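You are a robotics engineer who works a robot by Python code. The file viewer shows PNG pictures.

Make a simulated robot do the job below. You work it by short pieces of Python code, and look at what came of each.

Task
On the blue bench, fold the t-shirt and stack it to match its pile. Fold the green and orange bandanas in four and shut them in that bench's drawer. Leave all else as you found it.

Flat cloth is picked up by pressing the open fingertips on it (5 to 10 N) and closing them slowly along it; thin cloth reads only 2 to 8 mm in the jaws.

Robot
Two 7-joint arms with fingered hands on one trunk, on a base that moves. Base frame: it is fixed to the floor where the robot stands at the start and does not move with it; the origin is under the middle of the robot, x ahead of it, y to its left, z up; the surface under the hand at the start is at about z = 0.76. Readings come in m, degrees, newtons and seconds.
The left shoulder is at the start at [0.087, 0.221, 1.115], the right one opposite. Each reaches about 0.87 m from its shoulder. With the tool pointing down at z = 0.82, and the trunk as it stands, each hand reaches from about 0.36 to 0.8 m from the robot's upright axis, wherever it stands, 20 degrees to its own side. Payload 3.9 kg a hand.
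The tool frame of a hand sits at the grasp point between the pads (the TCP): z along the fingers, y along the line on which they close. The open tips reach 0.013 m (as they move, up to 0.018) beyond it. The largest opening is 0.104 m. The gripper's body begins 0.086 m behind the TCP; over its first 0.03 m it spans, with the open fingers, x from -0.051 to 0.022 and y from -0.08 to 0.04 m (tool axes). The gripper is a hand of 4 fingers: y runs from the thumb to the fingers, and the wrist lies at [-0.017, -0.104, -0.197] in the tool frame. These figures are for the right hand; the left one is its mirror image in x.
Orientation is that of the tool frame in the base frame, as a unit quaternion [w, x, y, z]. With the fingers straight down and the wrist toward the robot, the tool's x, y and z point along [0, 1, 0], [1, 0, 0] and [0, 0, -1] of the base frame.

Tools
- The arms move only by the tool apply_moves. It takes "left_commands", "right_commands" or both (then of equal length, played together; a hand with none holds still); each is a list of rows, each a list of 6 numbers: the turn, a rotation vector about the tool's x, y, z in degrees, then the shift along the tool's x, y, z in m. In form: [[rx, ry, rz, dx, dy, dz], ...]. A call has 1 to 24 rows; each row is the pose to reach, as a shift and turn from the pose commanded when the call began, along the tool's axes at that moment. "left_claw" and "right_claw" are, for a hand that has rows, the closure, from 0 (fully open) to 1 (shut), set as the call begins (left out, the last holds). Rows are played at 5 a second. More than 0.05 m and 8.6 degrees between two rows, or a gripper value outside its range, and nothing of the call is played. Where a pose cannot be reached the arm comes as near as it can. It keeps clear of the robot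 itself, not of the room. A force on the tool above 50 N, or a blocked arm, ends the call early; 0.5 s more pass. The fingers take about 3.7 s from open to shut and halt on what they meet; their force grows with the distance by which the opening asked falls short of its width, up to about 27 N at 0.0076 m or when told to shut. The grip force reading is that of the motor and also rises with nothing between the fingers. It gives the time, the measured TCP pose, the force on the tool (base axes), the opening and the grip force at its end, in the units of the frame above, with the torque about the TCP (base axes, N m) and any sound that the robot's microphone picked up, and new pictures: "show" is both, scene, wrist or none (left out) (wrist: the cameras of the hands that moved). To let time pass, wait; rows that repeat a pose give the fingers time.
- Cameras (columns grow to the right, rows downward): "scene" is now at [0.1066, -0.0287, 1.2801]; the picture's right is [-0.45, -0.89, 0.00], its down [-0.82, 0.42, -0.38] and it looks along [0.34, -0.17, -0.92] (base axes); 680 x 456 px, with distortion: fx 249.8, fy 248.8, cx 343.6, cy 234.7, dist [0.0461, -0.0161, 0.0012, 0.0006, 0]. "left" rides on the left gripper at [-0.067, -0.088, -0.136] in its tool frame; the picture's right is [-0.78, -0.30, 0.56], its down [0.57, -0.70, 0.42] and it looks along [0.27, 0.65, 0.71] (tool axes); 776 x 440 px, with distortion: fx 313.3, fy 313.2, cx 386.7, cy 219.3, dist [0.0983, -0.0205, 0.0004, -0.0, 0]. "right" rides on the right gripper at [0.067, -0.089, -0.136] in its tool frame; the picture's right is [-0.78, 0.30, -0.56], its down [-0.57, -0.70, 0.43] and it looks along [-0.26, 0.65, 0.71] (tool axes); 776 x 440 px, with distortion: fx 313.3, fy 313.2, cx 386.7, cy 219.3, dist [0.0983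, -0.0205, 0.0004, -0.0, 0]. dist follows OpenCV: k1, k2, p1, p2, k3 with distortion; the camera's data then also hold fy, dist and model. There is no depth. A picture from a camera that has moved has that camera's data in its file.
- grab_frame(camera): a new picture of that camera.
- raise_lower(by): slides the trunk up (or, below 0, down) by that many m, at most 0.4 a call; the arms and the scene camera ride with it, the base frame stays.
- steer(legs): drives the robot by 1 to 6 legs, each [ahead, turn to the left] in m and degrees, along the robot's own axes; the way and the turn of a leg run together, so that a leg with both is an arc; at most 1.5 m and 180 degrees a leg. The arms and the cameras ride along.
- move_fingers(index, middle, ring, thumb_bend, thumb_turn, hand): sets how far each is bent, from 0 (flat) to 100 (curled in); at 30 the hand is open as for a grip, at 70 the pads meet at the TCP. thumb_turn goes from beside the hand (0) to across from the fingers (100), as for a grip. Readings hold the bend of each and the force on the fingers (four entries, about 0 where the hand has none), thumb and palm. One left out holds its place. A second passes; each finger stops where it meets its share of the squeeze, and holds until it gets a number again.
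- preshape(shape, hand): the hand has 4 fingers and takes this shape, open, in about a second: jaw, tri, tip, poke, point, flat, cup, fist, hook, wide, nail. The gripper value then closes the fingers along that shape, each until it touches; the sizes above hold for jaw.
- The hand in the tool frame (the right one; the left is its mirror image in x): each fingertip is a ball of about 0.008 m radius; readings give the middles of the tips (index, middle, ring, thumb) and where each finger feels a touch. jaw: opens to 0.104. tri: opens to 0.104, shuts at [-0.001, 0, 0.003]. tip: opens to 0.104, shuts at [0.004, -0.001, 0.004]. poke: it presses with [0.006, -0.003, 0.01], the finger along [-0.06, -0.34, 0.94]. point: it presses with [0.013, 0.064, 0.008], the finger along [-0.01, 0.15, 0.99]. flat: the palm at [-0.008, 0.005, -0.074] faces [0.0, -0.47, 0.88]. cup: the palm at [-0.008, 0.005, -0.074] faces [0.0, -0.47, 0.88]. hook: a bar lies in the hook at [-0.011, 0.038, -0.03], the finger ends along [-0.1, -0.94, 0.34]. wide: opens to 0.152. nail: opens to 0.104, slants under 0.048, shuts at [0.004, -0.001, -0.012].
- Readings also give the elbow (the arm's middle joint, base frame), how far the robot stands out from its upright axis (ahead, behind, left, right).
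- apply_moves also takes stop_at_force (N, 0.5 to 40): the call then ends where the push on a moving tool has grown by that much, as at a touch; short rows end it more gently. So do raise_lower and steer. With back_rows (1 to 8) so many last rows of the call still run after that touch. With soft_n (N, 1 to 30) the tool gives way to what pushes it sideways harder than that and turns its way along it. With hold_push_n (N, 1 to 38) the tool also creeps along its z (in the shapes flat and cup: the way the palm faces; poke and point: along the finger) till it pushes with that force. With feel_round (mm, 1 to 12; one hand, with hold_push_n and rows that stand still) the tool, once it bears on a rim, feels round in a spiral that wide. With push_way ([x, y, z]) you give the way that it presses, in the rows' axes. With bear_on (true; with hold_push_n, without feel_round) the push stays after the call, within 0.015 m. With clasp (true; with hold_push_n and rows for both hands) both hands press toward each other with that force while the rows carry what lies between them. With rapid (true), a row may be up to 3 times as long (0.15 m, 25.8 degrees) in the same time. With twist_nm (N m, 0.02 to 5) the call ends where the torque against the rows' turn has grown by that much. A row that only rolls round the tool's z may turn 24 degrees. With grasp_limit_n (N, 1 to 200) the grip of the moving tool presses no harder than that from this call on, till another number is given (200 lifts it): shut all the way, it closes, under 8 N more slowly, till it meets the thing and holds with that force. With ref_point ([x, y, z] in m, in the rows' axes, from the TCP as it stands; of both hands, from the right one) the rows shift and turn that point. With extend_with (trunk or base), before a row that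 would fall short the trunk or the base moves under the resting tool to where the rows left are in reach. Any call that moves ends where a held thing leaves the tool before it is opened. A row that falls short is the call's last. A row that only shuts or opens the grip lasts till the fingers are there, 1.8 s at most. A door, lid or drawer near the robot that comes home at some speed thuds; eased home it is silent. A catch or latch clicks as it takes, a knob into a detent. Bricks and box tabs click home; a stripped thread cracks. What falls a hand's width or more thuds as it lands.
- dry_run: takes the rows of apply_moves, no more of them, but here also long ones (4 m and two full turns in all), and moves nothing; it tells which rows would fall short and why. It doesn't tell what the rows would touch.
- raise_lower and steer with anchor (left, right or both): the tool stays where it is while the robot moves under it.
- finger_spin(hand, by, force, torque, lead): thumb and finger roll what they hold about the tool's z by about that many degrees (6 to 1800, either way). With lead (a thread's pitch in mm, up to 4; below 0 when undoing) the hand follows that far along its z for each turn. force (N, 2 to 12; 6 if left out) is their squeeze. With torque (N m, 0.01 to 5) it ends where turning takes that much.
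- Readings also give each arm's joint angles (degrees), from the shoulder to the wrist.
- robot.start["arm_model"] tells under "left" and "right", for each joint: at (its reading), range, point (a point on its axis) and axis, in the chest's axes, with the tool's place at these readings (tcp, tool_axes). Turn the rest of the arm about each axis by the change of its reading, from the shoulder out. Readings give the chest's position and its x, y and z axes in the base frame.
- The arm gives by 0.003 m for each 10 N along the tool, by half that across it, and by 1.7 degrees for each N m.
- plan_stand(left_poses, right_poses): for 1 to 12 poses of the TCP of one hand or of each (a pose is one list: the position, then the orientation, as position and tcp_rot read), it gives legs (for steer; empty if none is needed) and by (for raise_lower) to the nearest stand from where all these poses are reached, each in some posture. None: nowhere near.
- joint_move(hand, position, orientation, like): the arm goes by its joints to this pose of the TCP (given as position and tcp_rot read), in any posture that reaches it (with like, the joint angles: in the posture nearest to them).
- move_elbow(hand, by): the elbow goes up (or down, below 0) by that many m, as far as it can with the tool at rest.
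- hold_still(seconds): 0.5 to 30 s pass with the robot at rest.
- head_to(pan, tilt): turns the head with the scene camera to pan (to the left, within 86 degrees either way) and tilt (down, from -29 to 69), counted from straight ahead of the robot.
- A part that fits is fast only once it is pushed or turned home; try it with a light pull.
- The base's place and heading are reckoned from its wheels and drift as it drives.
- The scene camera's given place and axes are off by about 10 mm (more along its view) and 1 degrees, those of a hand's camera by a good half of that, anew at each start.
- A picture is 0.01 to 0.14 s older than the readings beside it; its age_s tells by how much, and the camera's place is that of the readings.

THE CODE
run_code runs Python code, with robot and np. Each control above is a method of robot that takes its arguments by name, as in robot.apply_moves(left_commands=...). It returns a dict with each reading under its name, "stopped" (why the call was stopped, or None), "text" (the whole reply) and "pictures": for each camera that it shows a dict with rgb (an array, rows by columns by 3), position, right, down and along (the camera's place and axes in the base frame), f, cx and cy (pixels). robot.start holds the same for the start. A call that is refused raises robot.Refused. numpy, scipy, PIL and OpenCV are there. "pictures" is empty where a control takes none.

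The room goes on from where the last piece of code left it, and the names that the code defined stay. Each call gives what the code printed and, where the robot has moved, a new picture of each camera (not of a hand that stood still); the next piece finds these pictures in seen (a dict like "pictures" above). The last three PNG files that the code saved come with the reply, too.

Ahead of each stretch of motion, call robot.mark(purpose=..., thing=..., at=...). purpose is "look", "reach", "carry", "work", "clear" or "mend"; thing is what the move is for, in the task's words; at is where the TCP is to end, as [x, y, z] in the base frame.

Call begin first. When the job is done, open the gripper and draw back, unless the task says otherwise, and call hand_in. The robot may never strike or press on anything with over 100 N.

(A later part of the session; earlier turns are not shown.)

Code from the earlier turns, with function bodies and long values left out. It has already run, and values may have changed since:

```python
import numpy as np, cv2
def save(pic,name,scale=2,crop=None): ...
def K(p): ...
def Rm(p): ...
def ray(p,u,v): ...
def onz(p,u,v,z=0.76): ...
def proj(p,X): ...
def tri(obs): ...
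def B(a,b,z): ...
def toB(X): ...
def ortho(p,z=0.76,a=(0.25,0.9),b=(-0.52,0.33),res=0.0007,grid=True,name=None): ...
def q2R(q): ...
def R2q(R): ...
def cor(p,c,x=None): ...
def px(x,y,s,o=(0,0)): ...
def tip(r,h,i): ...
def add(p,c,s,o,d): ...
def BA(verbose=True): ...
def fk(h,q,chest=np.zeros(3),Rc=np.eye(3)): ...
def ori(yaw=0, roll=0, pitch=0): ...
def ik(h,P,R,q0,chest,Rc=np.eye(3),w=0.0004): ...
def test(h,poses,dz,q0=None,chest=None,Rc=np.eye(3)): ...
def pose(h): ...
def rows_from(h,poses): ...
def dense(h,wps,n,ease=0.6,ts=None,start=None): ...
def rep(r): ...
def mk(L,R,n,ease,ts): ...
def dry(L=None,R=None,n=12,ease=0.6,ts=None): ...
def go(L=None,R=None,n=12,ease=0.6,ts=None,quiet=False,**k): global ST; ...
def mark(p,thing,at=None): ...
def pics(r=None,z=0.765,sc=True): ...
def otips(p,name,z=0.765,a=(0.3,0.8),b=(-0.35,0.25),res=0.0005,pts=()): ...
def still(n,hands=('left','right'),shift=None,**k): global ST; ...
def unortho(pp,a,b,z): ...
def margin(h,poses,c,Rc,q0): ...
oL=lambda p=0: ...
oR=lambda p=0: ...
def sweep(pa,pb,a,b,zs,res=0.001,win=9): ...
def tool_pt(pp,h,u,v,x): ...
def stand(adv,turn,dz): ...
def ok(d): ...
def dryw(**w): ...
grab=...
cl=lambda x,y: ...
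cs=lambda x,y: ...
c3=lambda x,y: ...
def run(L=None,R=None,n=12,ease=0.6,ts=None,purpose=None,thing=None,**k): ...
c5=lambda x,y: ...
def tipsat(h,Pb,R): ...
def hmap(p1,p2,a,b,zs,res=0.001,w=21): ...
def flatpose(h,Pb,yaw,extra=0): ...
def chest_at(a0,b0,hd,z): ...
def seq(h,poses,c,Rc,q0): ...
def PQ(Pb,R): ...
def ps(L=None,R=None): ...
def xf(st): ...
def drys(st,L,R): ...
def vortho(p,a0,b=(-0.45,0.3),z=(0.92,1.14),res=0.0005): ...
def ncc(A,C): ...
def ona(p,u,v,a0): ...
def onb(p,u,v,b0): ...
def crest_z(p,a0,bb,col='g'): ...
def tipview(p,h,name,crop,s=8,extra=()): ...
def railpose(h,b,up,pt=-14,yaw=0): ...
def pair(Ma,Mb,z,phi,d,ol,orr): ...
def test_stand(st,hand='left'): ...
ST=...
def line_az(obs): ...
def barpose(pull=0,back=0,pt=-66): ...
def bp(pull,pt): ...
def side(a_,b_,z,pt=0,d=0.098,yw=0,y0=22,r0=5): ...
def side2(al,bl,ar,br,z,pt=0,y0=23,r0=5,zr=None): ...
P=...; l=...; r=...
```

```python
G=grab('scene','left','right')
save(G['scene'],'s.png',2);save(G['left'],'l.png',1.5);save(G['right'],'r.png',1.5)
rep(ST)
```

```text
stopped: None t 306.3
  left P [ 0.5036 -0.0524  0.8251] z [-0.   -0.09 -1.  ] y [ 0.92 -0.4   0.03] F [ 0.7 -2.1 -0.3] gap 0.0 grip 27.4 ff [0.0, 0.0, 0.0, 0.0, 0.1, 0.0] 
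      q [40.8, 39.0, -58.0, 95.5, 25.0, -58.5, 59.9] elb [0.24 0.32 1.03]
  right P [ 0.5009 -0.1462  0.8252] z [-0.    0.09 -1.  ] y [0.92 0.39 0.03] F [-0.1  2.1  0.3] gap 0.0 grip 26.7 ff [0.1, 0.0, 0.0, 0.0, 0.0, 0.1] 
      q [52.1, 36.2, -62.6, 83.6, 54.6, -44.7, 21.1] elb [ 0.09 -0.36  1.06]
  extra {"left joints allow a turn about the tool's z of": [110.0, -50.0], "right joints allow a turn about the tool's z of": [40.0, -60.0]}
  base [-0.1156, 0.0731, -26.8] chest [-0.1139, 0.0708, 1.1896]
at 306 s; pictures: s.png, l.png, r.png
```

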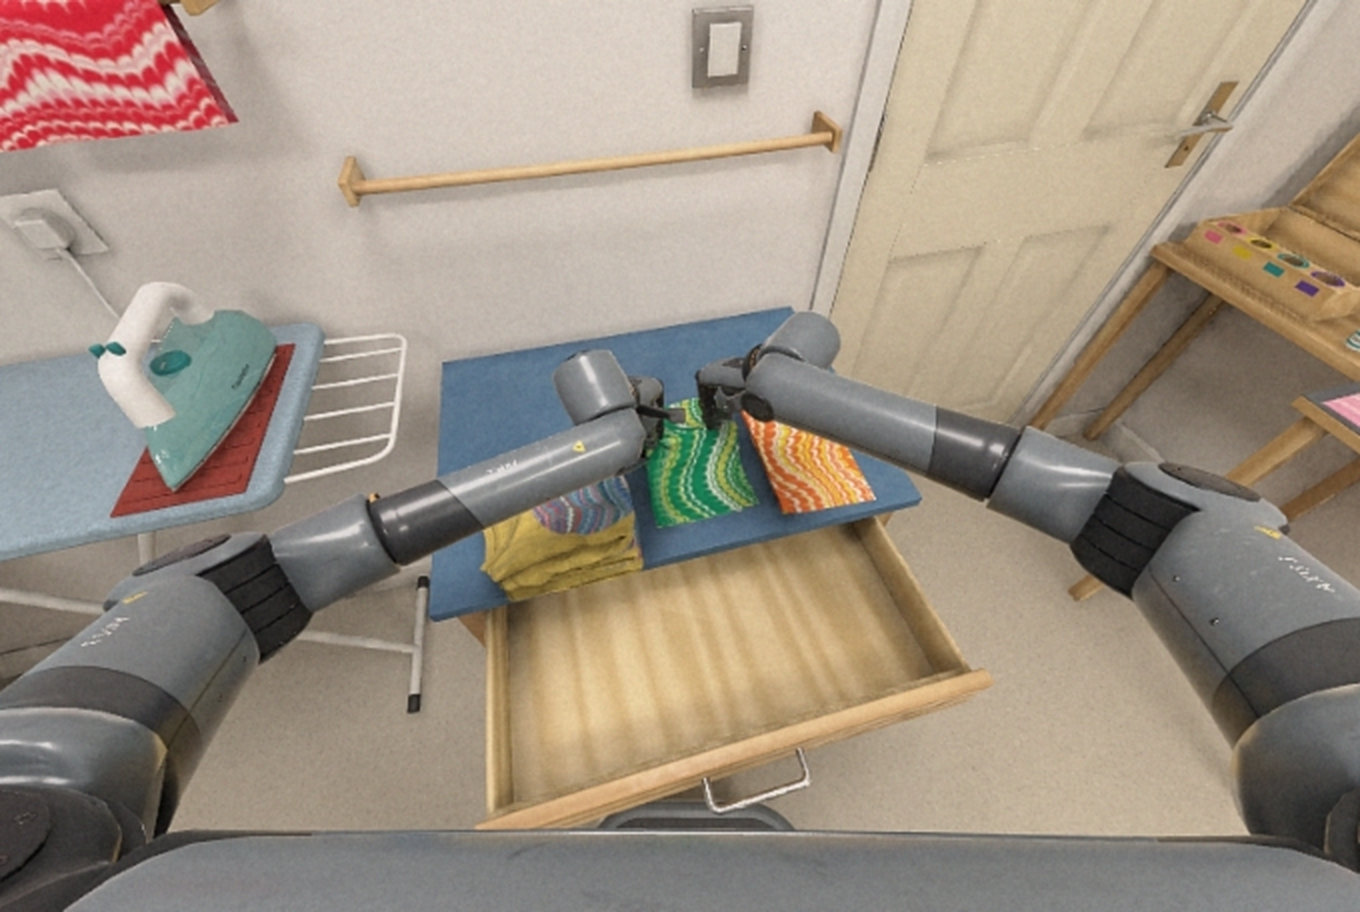

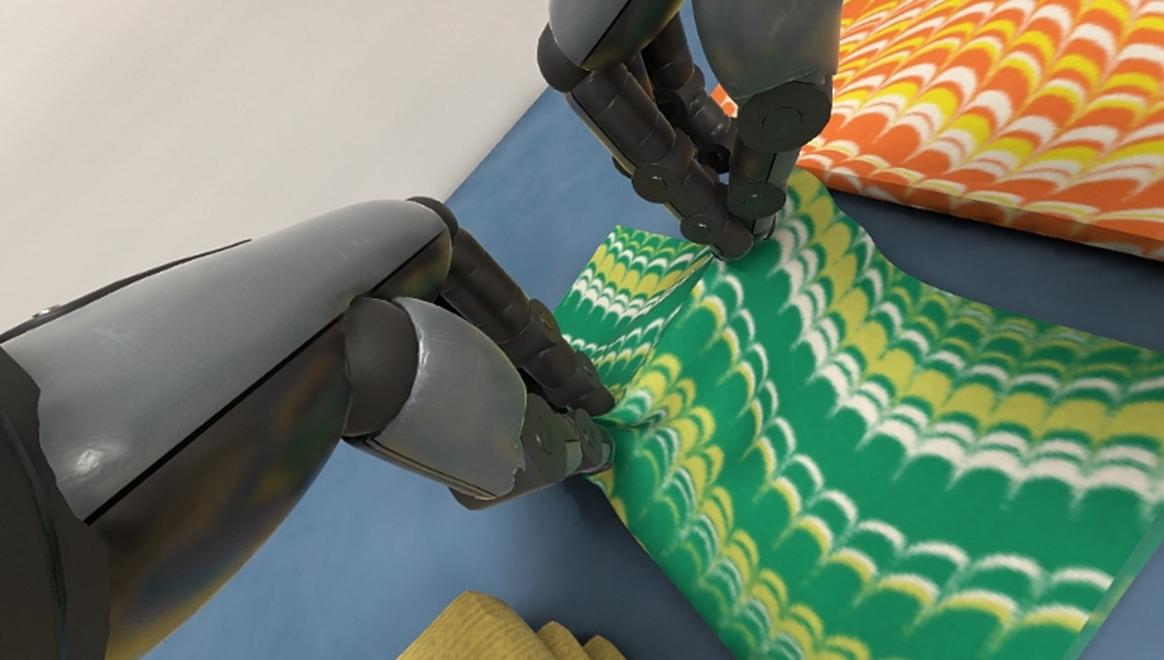

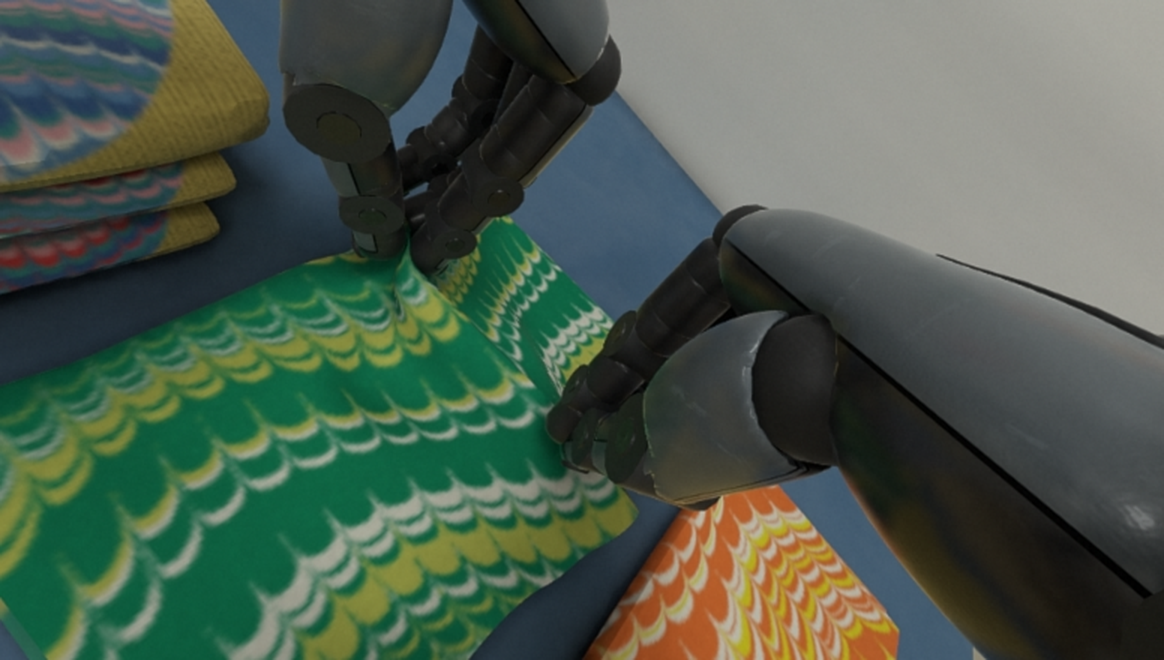

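```python
p=G['scene']
save(p,'s.png',6,(400,240,520,370))
save(p,'s2.png',6,(220,280,340,425))
print(toB(p['position']))
def path_lay(bc,d=0.09,zf=0.648,a0=0.30,a1=0.15):
    pts=[(a0,zf+0.15,-15),(a0-0.05,zf+0.12,-10),(a0-0.105,zf+0.07,-4),(a1,zf+0.022,0)]
    return [side2(a,bc+d/2,a-0.002,bc-d/2,z,pt) for a,z,pt in pts]
for bc in (-0.04,-0.075,-0.2,-0.24):
    W=[side2(0.503,-0.055,0.501,-0.145,0.93),side2(0.36,bc+0.045,0.36,bc-0.045,0.92,-10)]+path_lay(bc)
    print(bc);dryw(left=[w[0] for w in W],right=[w[1] for w in W])
```

```text
[-0.0055  0.0228  1.3858]
-0.04
every row is in reach
-0.075
every row is in reach
-0.2
every row is in reach
-0.24
every row is in reach
at 306 s; pictures: scene, s.png, s2.png
```

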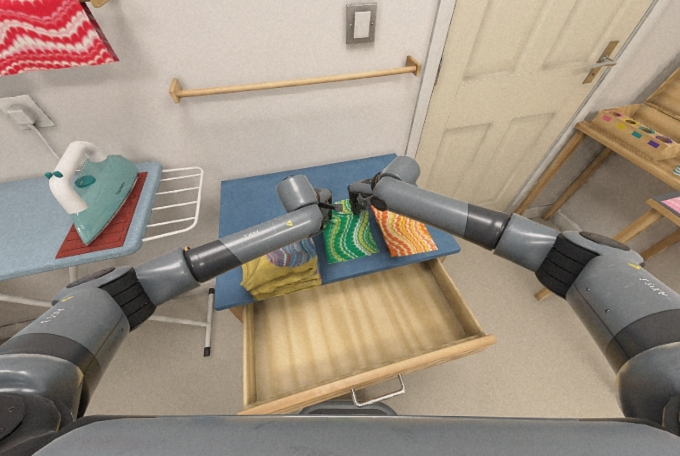

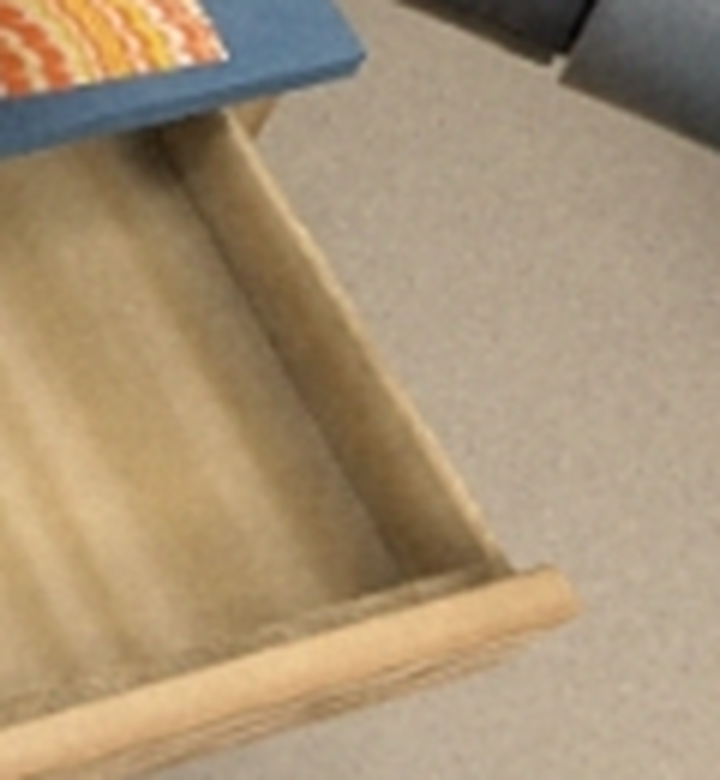

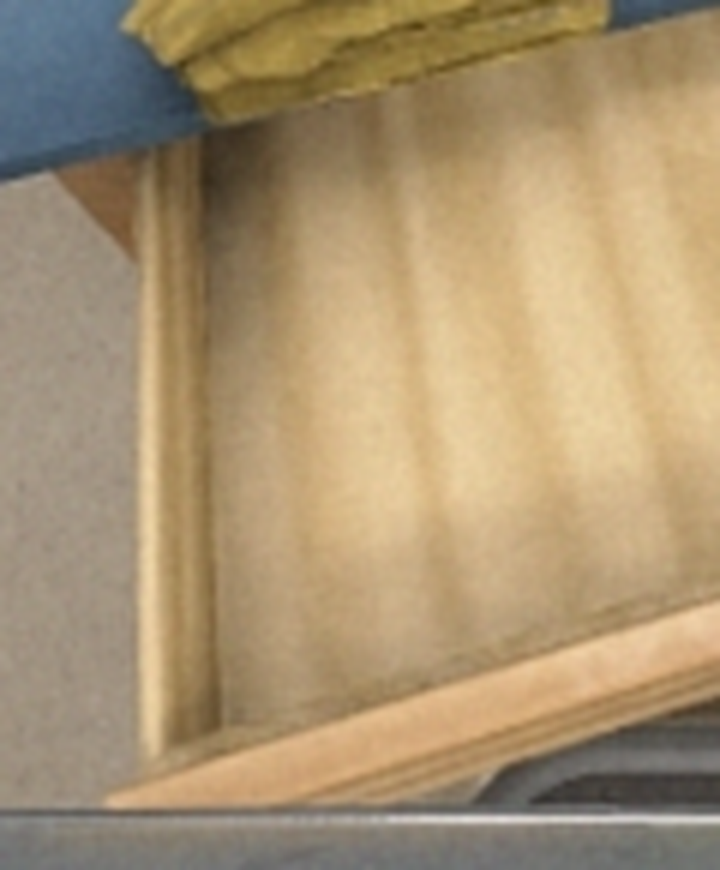

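```python
for zt in (0.71,0.72):
  for top,bot in [((222,118),(178,178)),((480,562),(402,574))]:
    T=toB(onz(p,*px(*top,6,(400,240)),zt));Fl=onb(p,*px(*bot,6,(400,240)),T[1]);print(zt,T.round(3),Fl.round(3))
  for top,bot in [((160,170),(203,170)),((163,750),(220,720))]:
    T=toB(onz(p,*px(*top,6,(220,280)),zt));Fl=onb(p,*px(*bot,6,(220,280)),T[1]);print(zt,T.round(3),Fl.round(3))
print('front inner top',toB(onz(p,*px(520,572,6,(400,240)),0.728)).round(3),toB(onz(p,*px(400,697,6,(220,280)),0.728)).round(3))
print('front inner bottom',toB(onz(p,*px(402,580,6,(400,240)),0.648)).round(3),toB(onz(p,*px(222,728,6,(220,280)),0.648)).round(3))
print('pile corner',toB(onz(p,*px(607,25,6,(220,280)),0.765)).round(3))
```

```text
0.71 [ 0.337 -0.37   0.71 ] [ 0.345 -0.37   0.635]
0.71 [ 0.104 -0.366  0.71 ] [ 0.119 -0.366  0.643]
0.71 [0.33  0.217 0.71 ] [0.361 0.217 0.636]
0.71 [0.103 0.219 0.71 ] [0.12  0.219 0.631]
0.72 [ 0.332 -0.364  0.72 ] [ 0.34  -0.364  0.646]
0.72 [ 0.103 -0.36   0.72 ] [ 0.117 -0.36   0.654]
0.72 [0.325 0.214 0.72 ] [0.355 0.214 0.647]
0.72 [0.101 0.216 0.72 ] [0.118 0.216 0.642]
front inner top [ 0.094 -0.369  0.728] [0.093 0.131 0.728]
front inner bottom [ 0.116 -0.362  0.648] [0.114 0.214 0.648]
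pile corner [0.319 0.004 0.765]
at 306 s; pictures: none, as the robot has not moved
```

```python
W=[side2(0.503,-0.0545,0.501,-0.1445,0.87),side2(0.498,-0.0545,0.496,-0.1445,0.93)]
run([w[0] for w in W],[w[1] for w in W],n=10,purpose='carry',thing='green bandana',show='both')
G=pics();save(G['scene'],'s.png',5,(280,150,440,290));save(G['left'],'l.png',1.5);save(G['right'],'r.png',1.5)
```

```text
stopped: None t 308.6
  left P [ 0.4978 -0.0542  0.9304] z [ 0.   -0.08 -1.  ] y [ 0.92 -0.39  0.03] F [ 0.6 -0.3 -0.7] gap 0.0 grip 26.9 ff [0.0, 0.1, 0.0, 0.0, 0.1, 0.1] 
      q [47.2, 43.3, -52.4, 106.1, 33.7, -71.4, 59.3] elb [0.26 0.33 1.06]
  right P [ 0.496  -0.1449  0.9296] z [-0.    0.09 -1.  ] y [0.92 0.39 0.03] F [0.4 0.4 0.3] gap 0.0 grip 26.8 ff [0.0, 0.0, 0.0, 0.0, 0.1, 0.0] 
      q [58.2, 42.7, -57.8, 94.0, 60.8, -54.8, 23.6] elb [ 0.1  -0.38  1.1 ]
  extra {"left joints allow a turn about the tool's z of": [140.0, -50.0], "right joints allow a turn about the tool's z of": [40.0, -80.0]}
  base [-0.1156, 0.0731, -26.8] chest [-0.1139, 0.071, 1.1892]
at 309 s; pictures: scene, right, left, s.png, l.png, r.png
```

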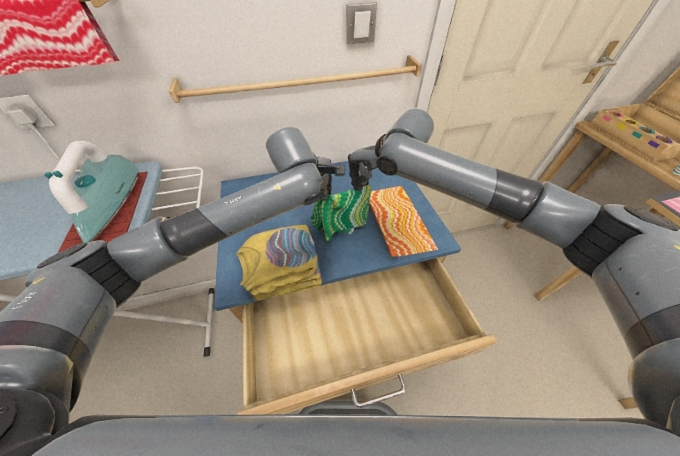

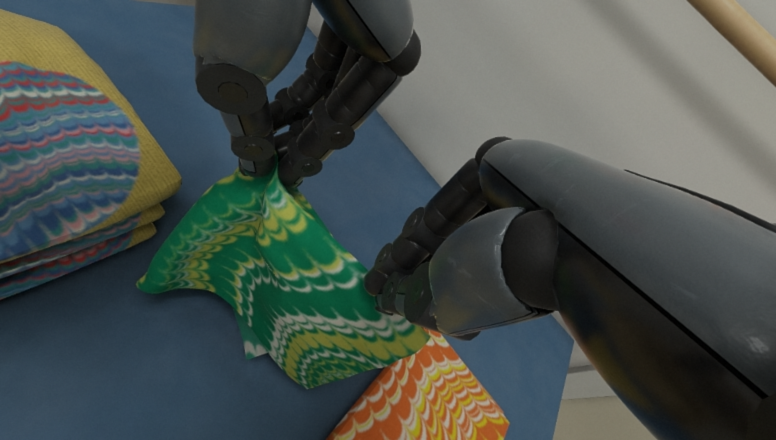

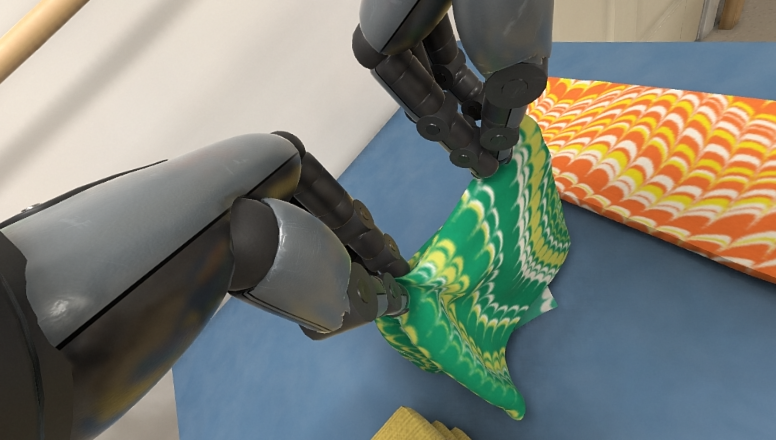

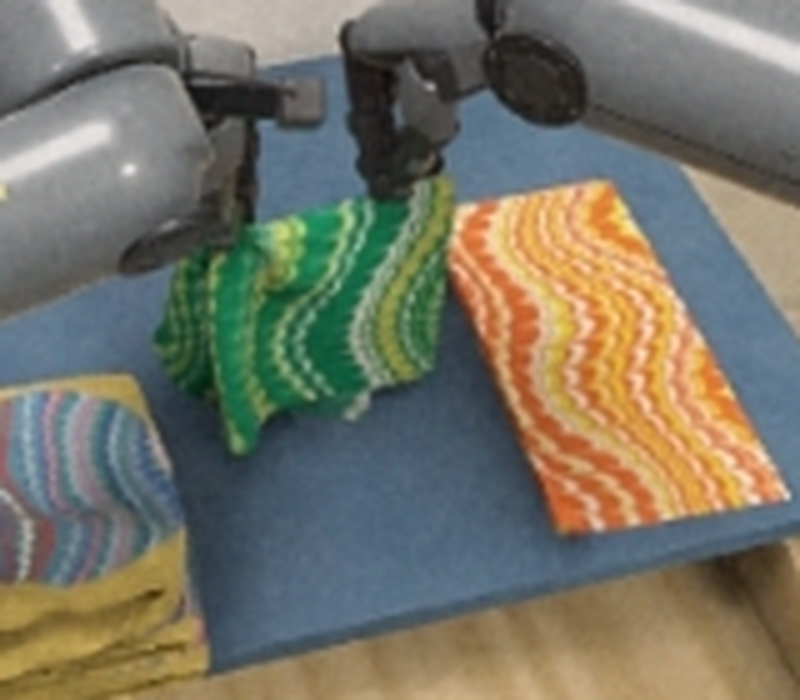

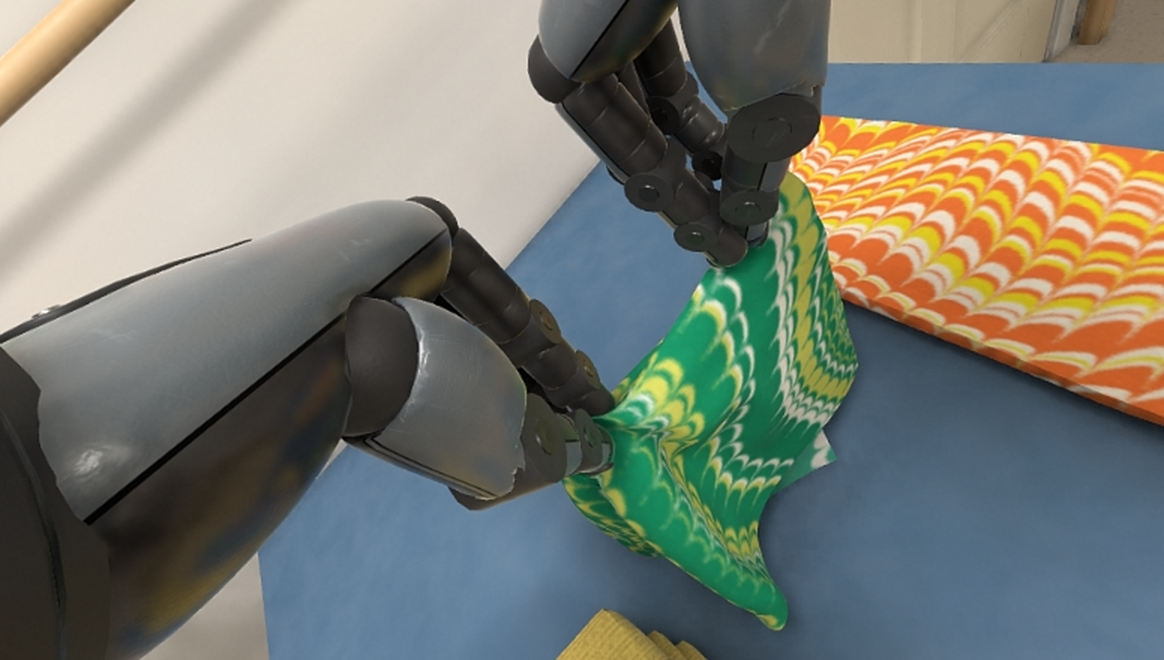

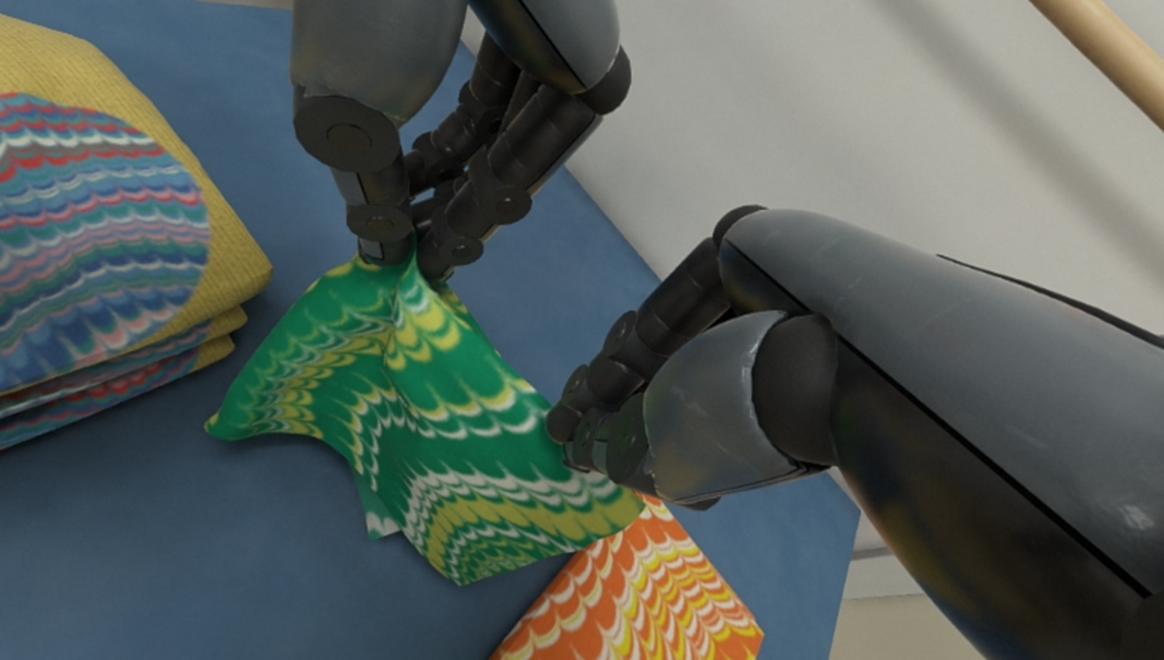

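```python
S_,L_,R_=G['scene'],G['left'],G['right']
o=(280,150)
def T3(s=None,l=None,r=None):
    obs=[]
    if s: obs.append((S_,*px(*s,5,o)))
    if l: obs.append((L_,*px(*l,1.5)))
    if r: obs.append((R_,*px(*r,1.5)))
    X,e=tri(obs);return toB(X).round(3),np.round(e,4)
print('near left corner',T3((238,455),(783,628),(207,430)))
print('white corner',T3((355,420),(836,461),(370,540)))
print('near right corner',T3((432,372),(857,365),(461,585)))
print('spine right',T3((450,180),(795,172),None))
print('far left',T3((155,335),(610,545),None))
save(L_,'l.png',4,(360,100,600,430));save(R_,'r.png',3.5,(120,140,460,410))
```

```text
near left corner (array([ 0.429, -0.04 ,  0.805]), array([0.0004, 0.0015, 0.0013]))
white corner (array([ 0.46 , -0.123,  0.773]), array([0.0017, 0.0014, 0.0019]))
near right corner (array([ 0.479, -0.175,  0.783]), array([0.0016, 0.0019, 0.0022]))
spine right (array([ 0.496, -0.184,  0.925]), array([0.0008, 0.0008]))
far left (array([ 0.502, -0.01 ,  0.839]), array([0.0016, 0.0016]))
at 309 s; pictures: l.png, r.png
```

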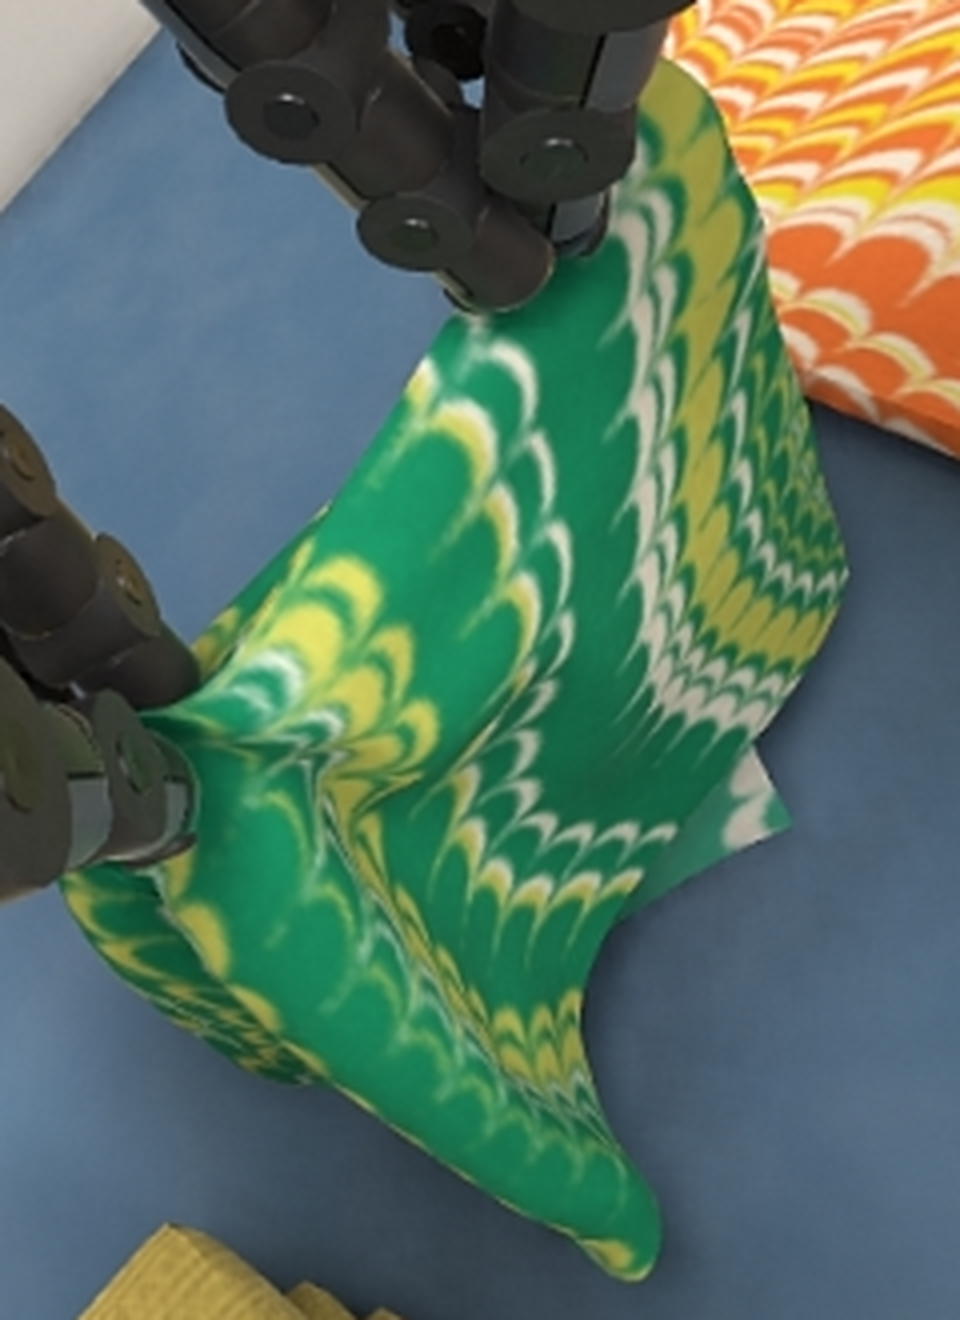

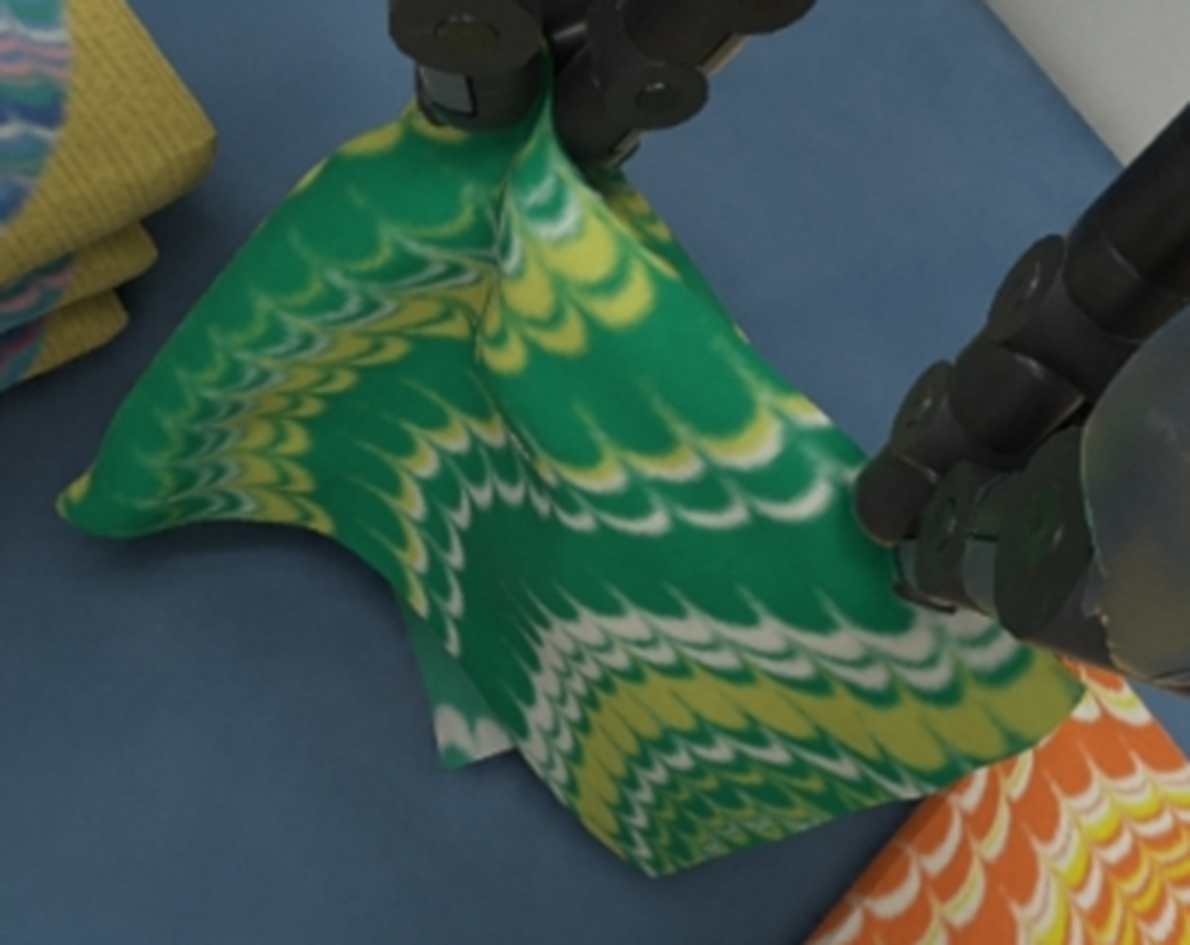

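```python
W=[side2(0.53,-0.060,0.528,-0.152,0.932,-13),side2(0.56,-0.063,0.558,-0.1555,0.922,-25)]
run([w[0] for w in W],[w[1] for w in W],n=7,purpose='work',thing='green bandana',show='both')
G=pics();save(G['scene'],'s.png',5,(280,150,440,290));save(G['left'],'l.png',1.5);save(G['right'],'r.png',1.5)
```

```text
stopped: None t 311.4
  left P [ 0.561  -0.0628  0.9207] z [ 0.42 -0.08 -0.9 ] y [ 0.82 -0.39  0.42] F [ 0.5 -0.3  0.8] gap 0.0 grip 26.8 ff [0.1, 0.1, 0.1, 0.0, 0.1, 0.0] 
      q [43.9, 40.2, -59.0, 96.5, -0.2, -56.1, 67.8] elb [0.25 0.32 1.04]
  right P [ 0.5582 -0.1562  0.9213] z [ 0.42  0.08 -0.9 ] y [0.82 0.39 0.42] F [0.1 1.  0.2] gap 0.0 grip 26.7 ff [0.0, 0.0, 0.0, 0.0, 0.1, 0.1] 
      q [47.5, 37.7, -55.4, 88.2, 30.0, -31.0, 28.3] elb [ 0.07 -0.37  1.05]
  extra {"left joints allow a turn about the tool's z of": [60.0, -50.0], "right joints allow a turn about the tool's z of": [40.0, -20.0]}
  base [-0.1155, 0.0731, -26.8] chest [-0.1137, 0.0709, 1.19]
at 311 s; pictures: scene, right, left, s.png, l.png, r.png
```

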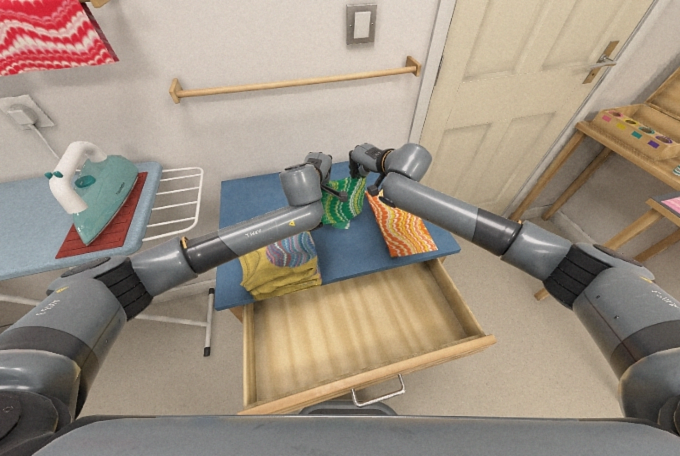

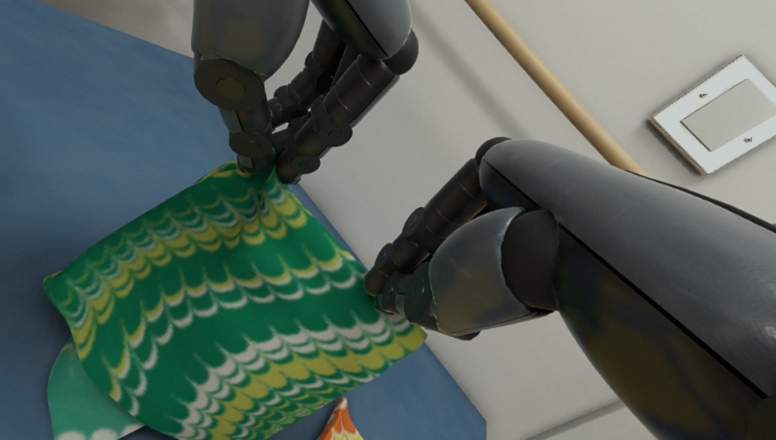

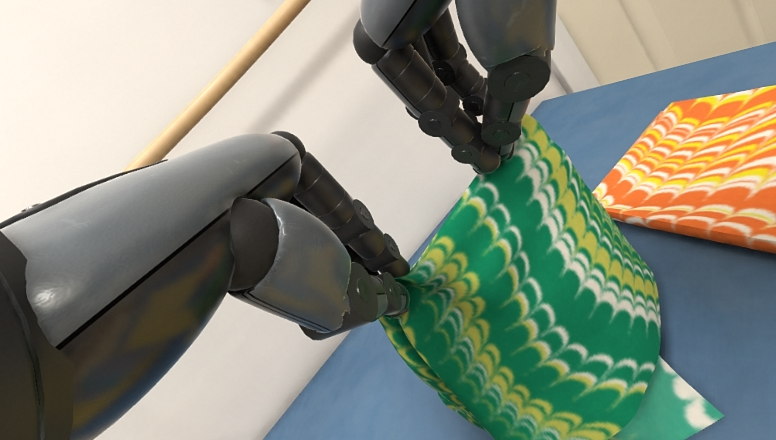

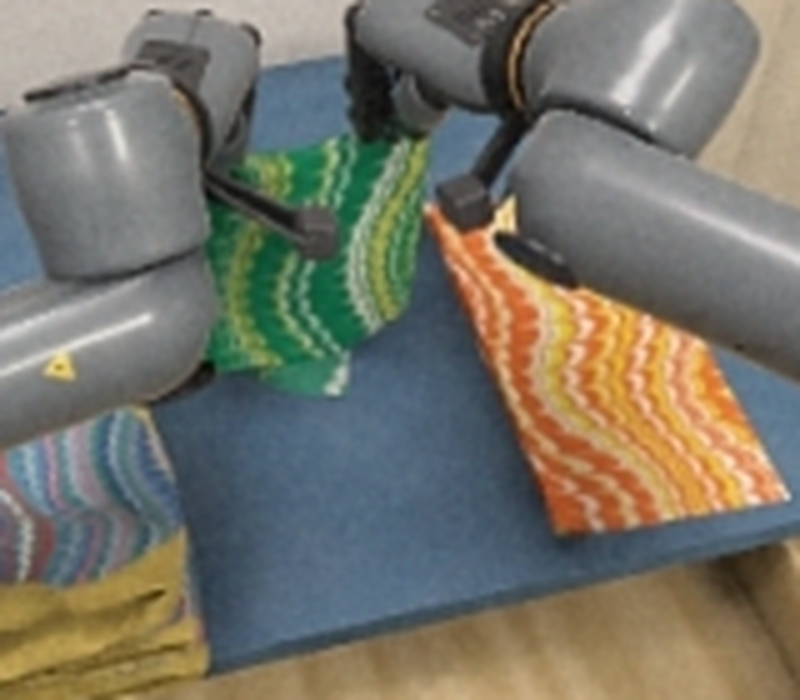

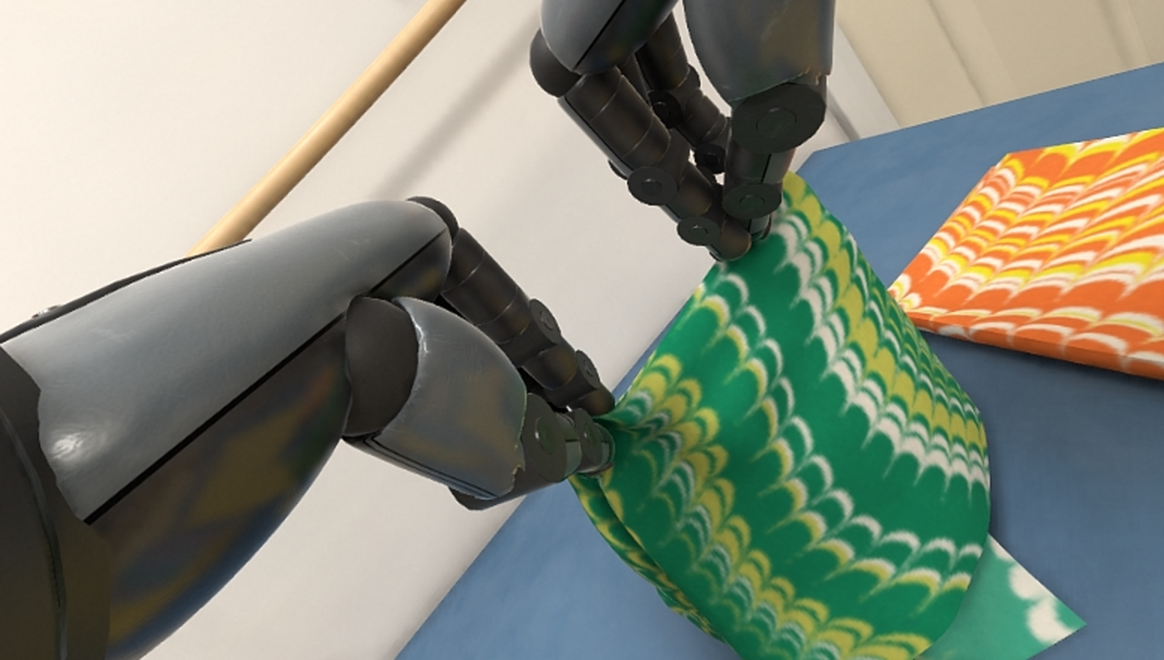

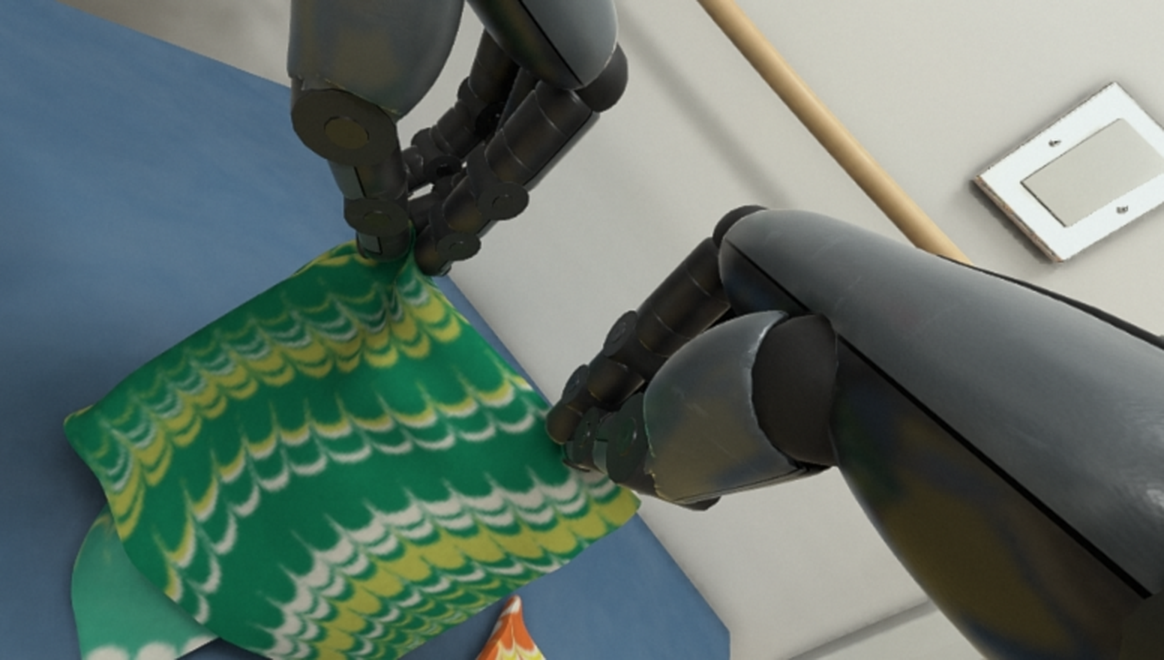

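```python
S_,L_,R_=G['scene'],G['left'],G['right']
print('inner corner',T3((340,397),(1086,623),None))
print('inner corner on bench',toB(onz(L_,*px(1086,623,1.5),0.765)).round(3))
for q in [(990,537),(935,655)]: print(' inner edge',toB(onz(L_,*px(*q,1.5),0.765)).round(3))
for q in [(80,655),(72,590),(105,510),(215,638)]: print(' inner edge R',toB(onz(R_,*px(*q,1.5),0.767)).round(3))
print('fold corner',T3((207,365),None,(66,420)))
print('outer corner',T3((410,305),(985,425),None))
otips(S_,'o1.png',z=0.765,a=(0.3,0.8),b=(-0.4,0.15),res=0.0006)
save(S_,'s.png',9,(310,165,390,240))
```

```text
inner corner (array([ 0.488, -0.12 ,  0.765]), array([0.0014, 0.0014]))
inner corner on bench [ 0.488 -0.122  0.765]
 inner edge [ 0.52  -0.133  0.765]
 inner edge [ 0.513 -0.082  0.765]
 inner edge R [ 0.49  -0.105  0.767]
 inner edge R [ 0.496 -0.085  0.767]
 inner edge R [ 0.514 -0.063  0.767]
 inner edge R [ 0.518 -0.127  0.767]
fold corner (array([ 0.506, -0.038,  0.8  ]), array([0.0007, 0.0007]))
outer corner (array([ 0.543, -0.18 ,  0.774]), array([0.0046, 0.0046]))
at 311 s; pictures: o1.png, s.png
```

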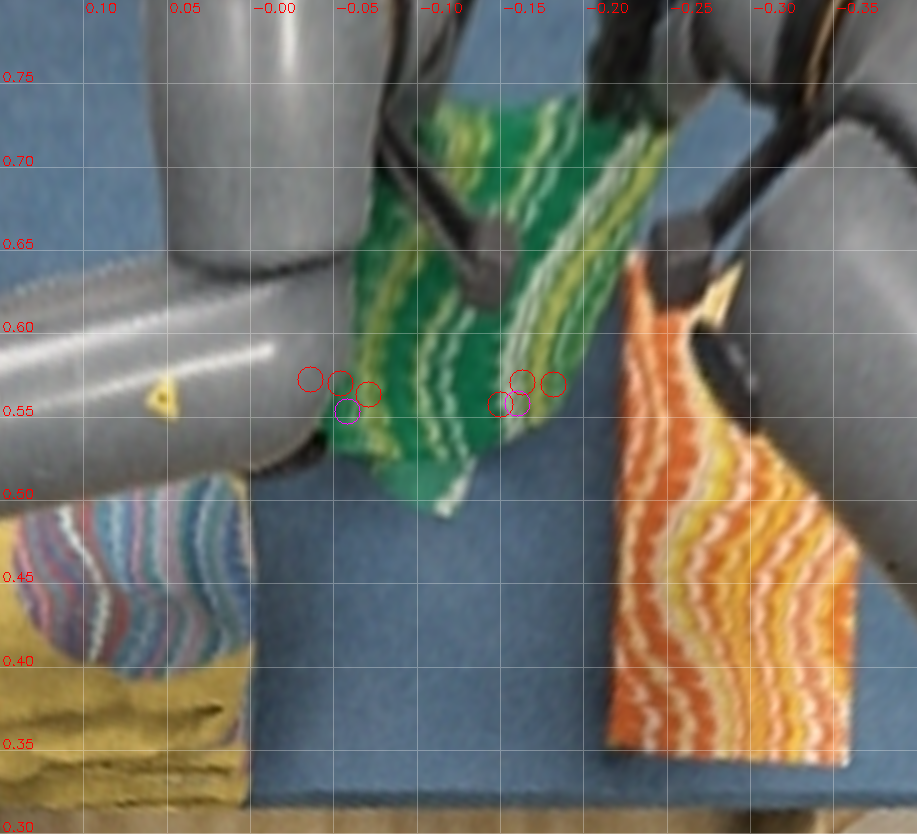

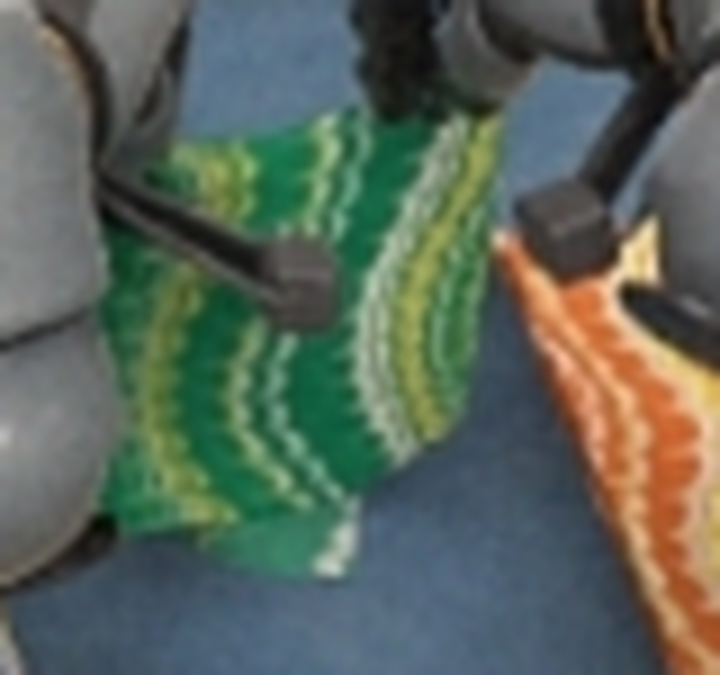

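```python
W=[side2(0.572,-0.063,0.57,-0.1555,0.895,-25),side2(0.607,-0.063,0.605,-0.1555,0.848,-23),side2(0.645,-0.063,0.643,-0.1555,0.803,-20)]
run([w[0] for w in W],[w[1] for w in W],n=11,purpose='mend',thing='green bandana',show='both')
G=pics();save(G['scene'],'s.png',5,(280,150,440,290));save(G['left'],'l.png',1.5);save(G['right'],'r.png',1.5)
```

```text
stopped: None t 314.8
  left P [ 0.6439 -0.0626  0.8034] z [ 0.34 -0.09 -0.94] y [ 0.85 -0.39  0.35] F [ 0.5 -0.5  0.6] gap 0.0 grip 26.9 ff [0.1, 0.0, 0.0, 0.0, 0.1, 0.0] 
      q [48.4, 25.8, -62.6, 57.6, 0.5, -32.2, 69.4] elb [0.25 0.25 1.03]
  right P [ 0.6438 -0.1538  0.8037] z [ 0.35  0.09 -0.93] y [0.85 0.38 0.35] F [0.2 1.5 0.5] gap 0.0 grip 26.6 ff [0.0, 0.0, 0.0, 0.0, 0.1, 0.0] 
      q [67.9, 9.4, -70.4, 27.1, 96.5, -14.5, -27.9] elb [ 0.17 -0.22  1.09]
  extra {"left joints allow a turn about the tool's z of": [40.0, -50.0], "right joints allow a turn about the tool's z of": [0.0, 0.0]}
  base [-0.1155, 0.0731, -26.8] chest [-0.1137, 0.0713, 1.19]
at 315 s; pictures: scene, right, left, s.png, l.png, r.png
```

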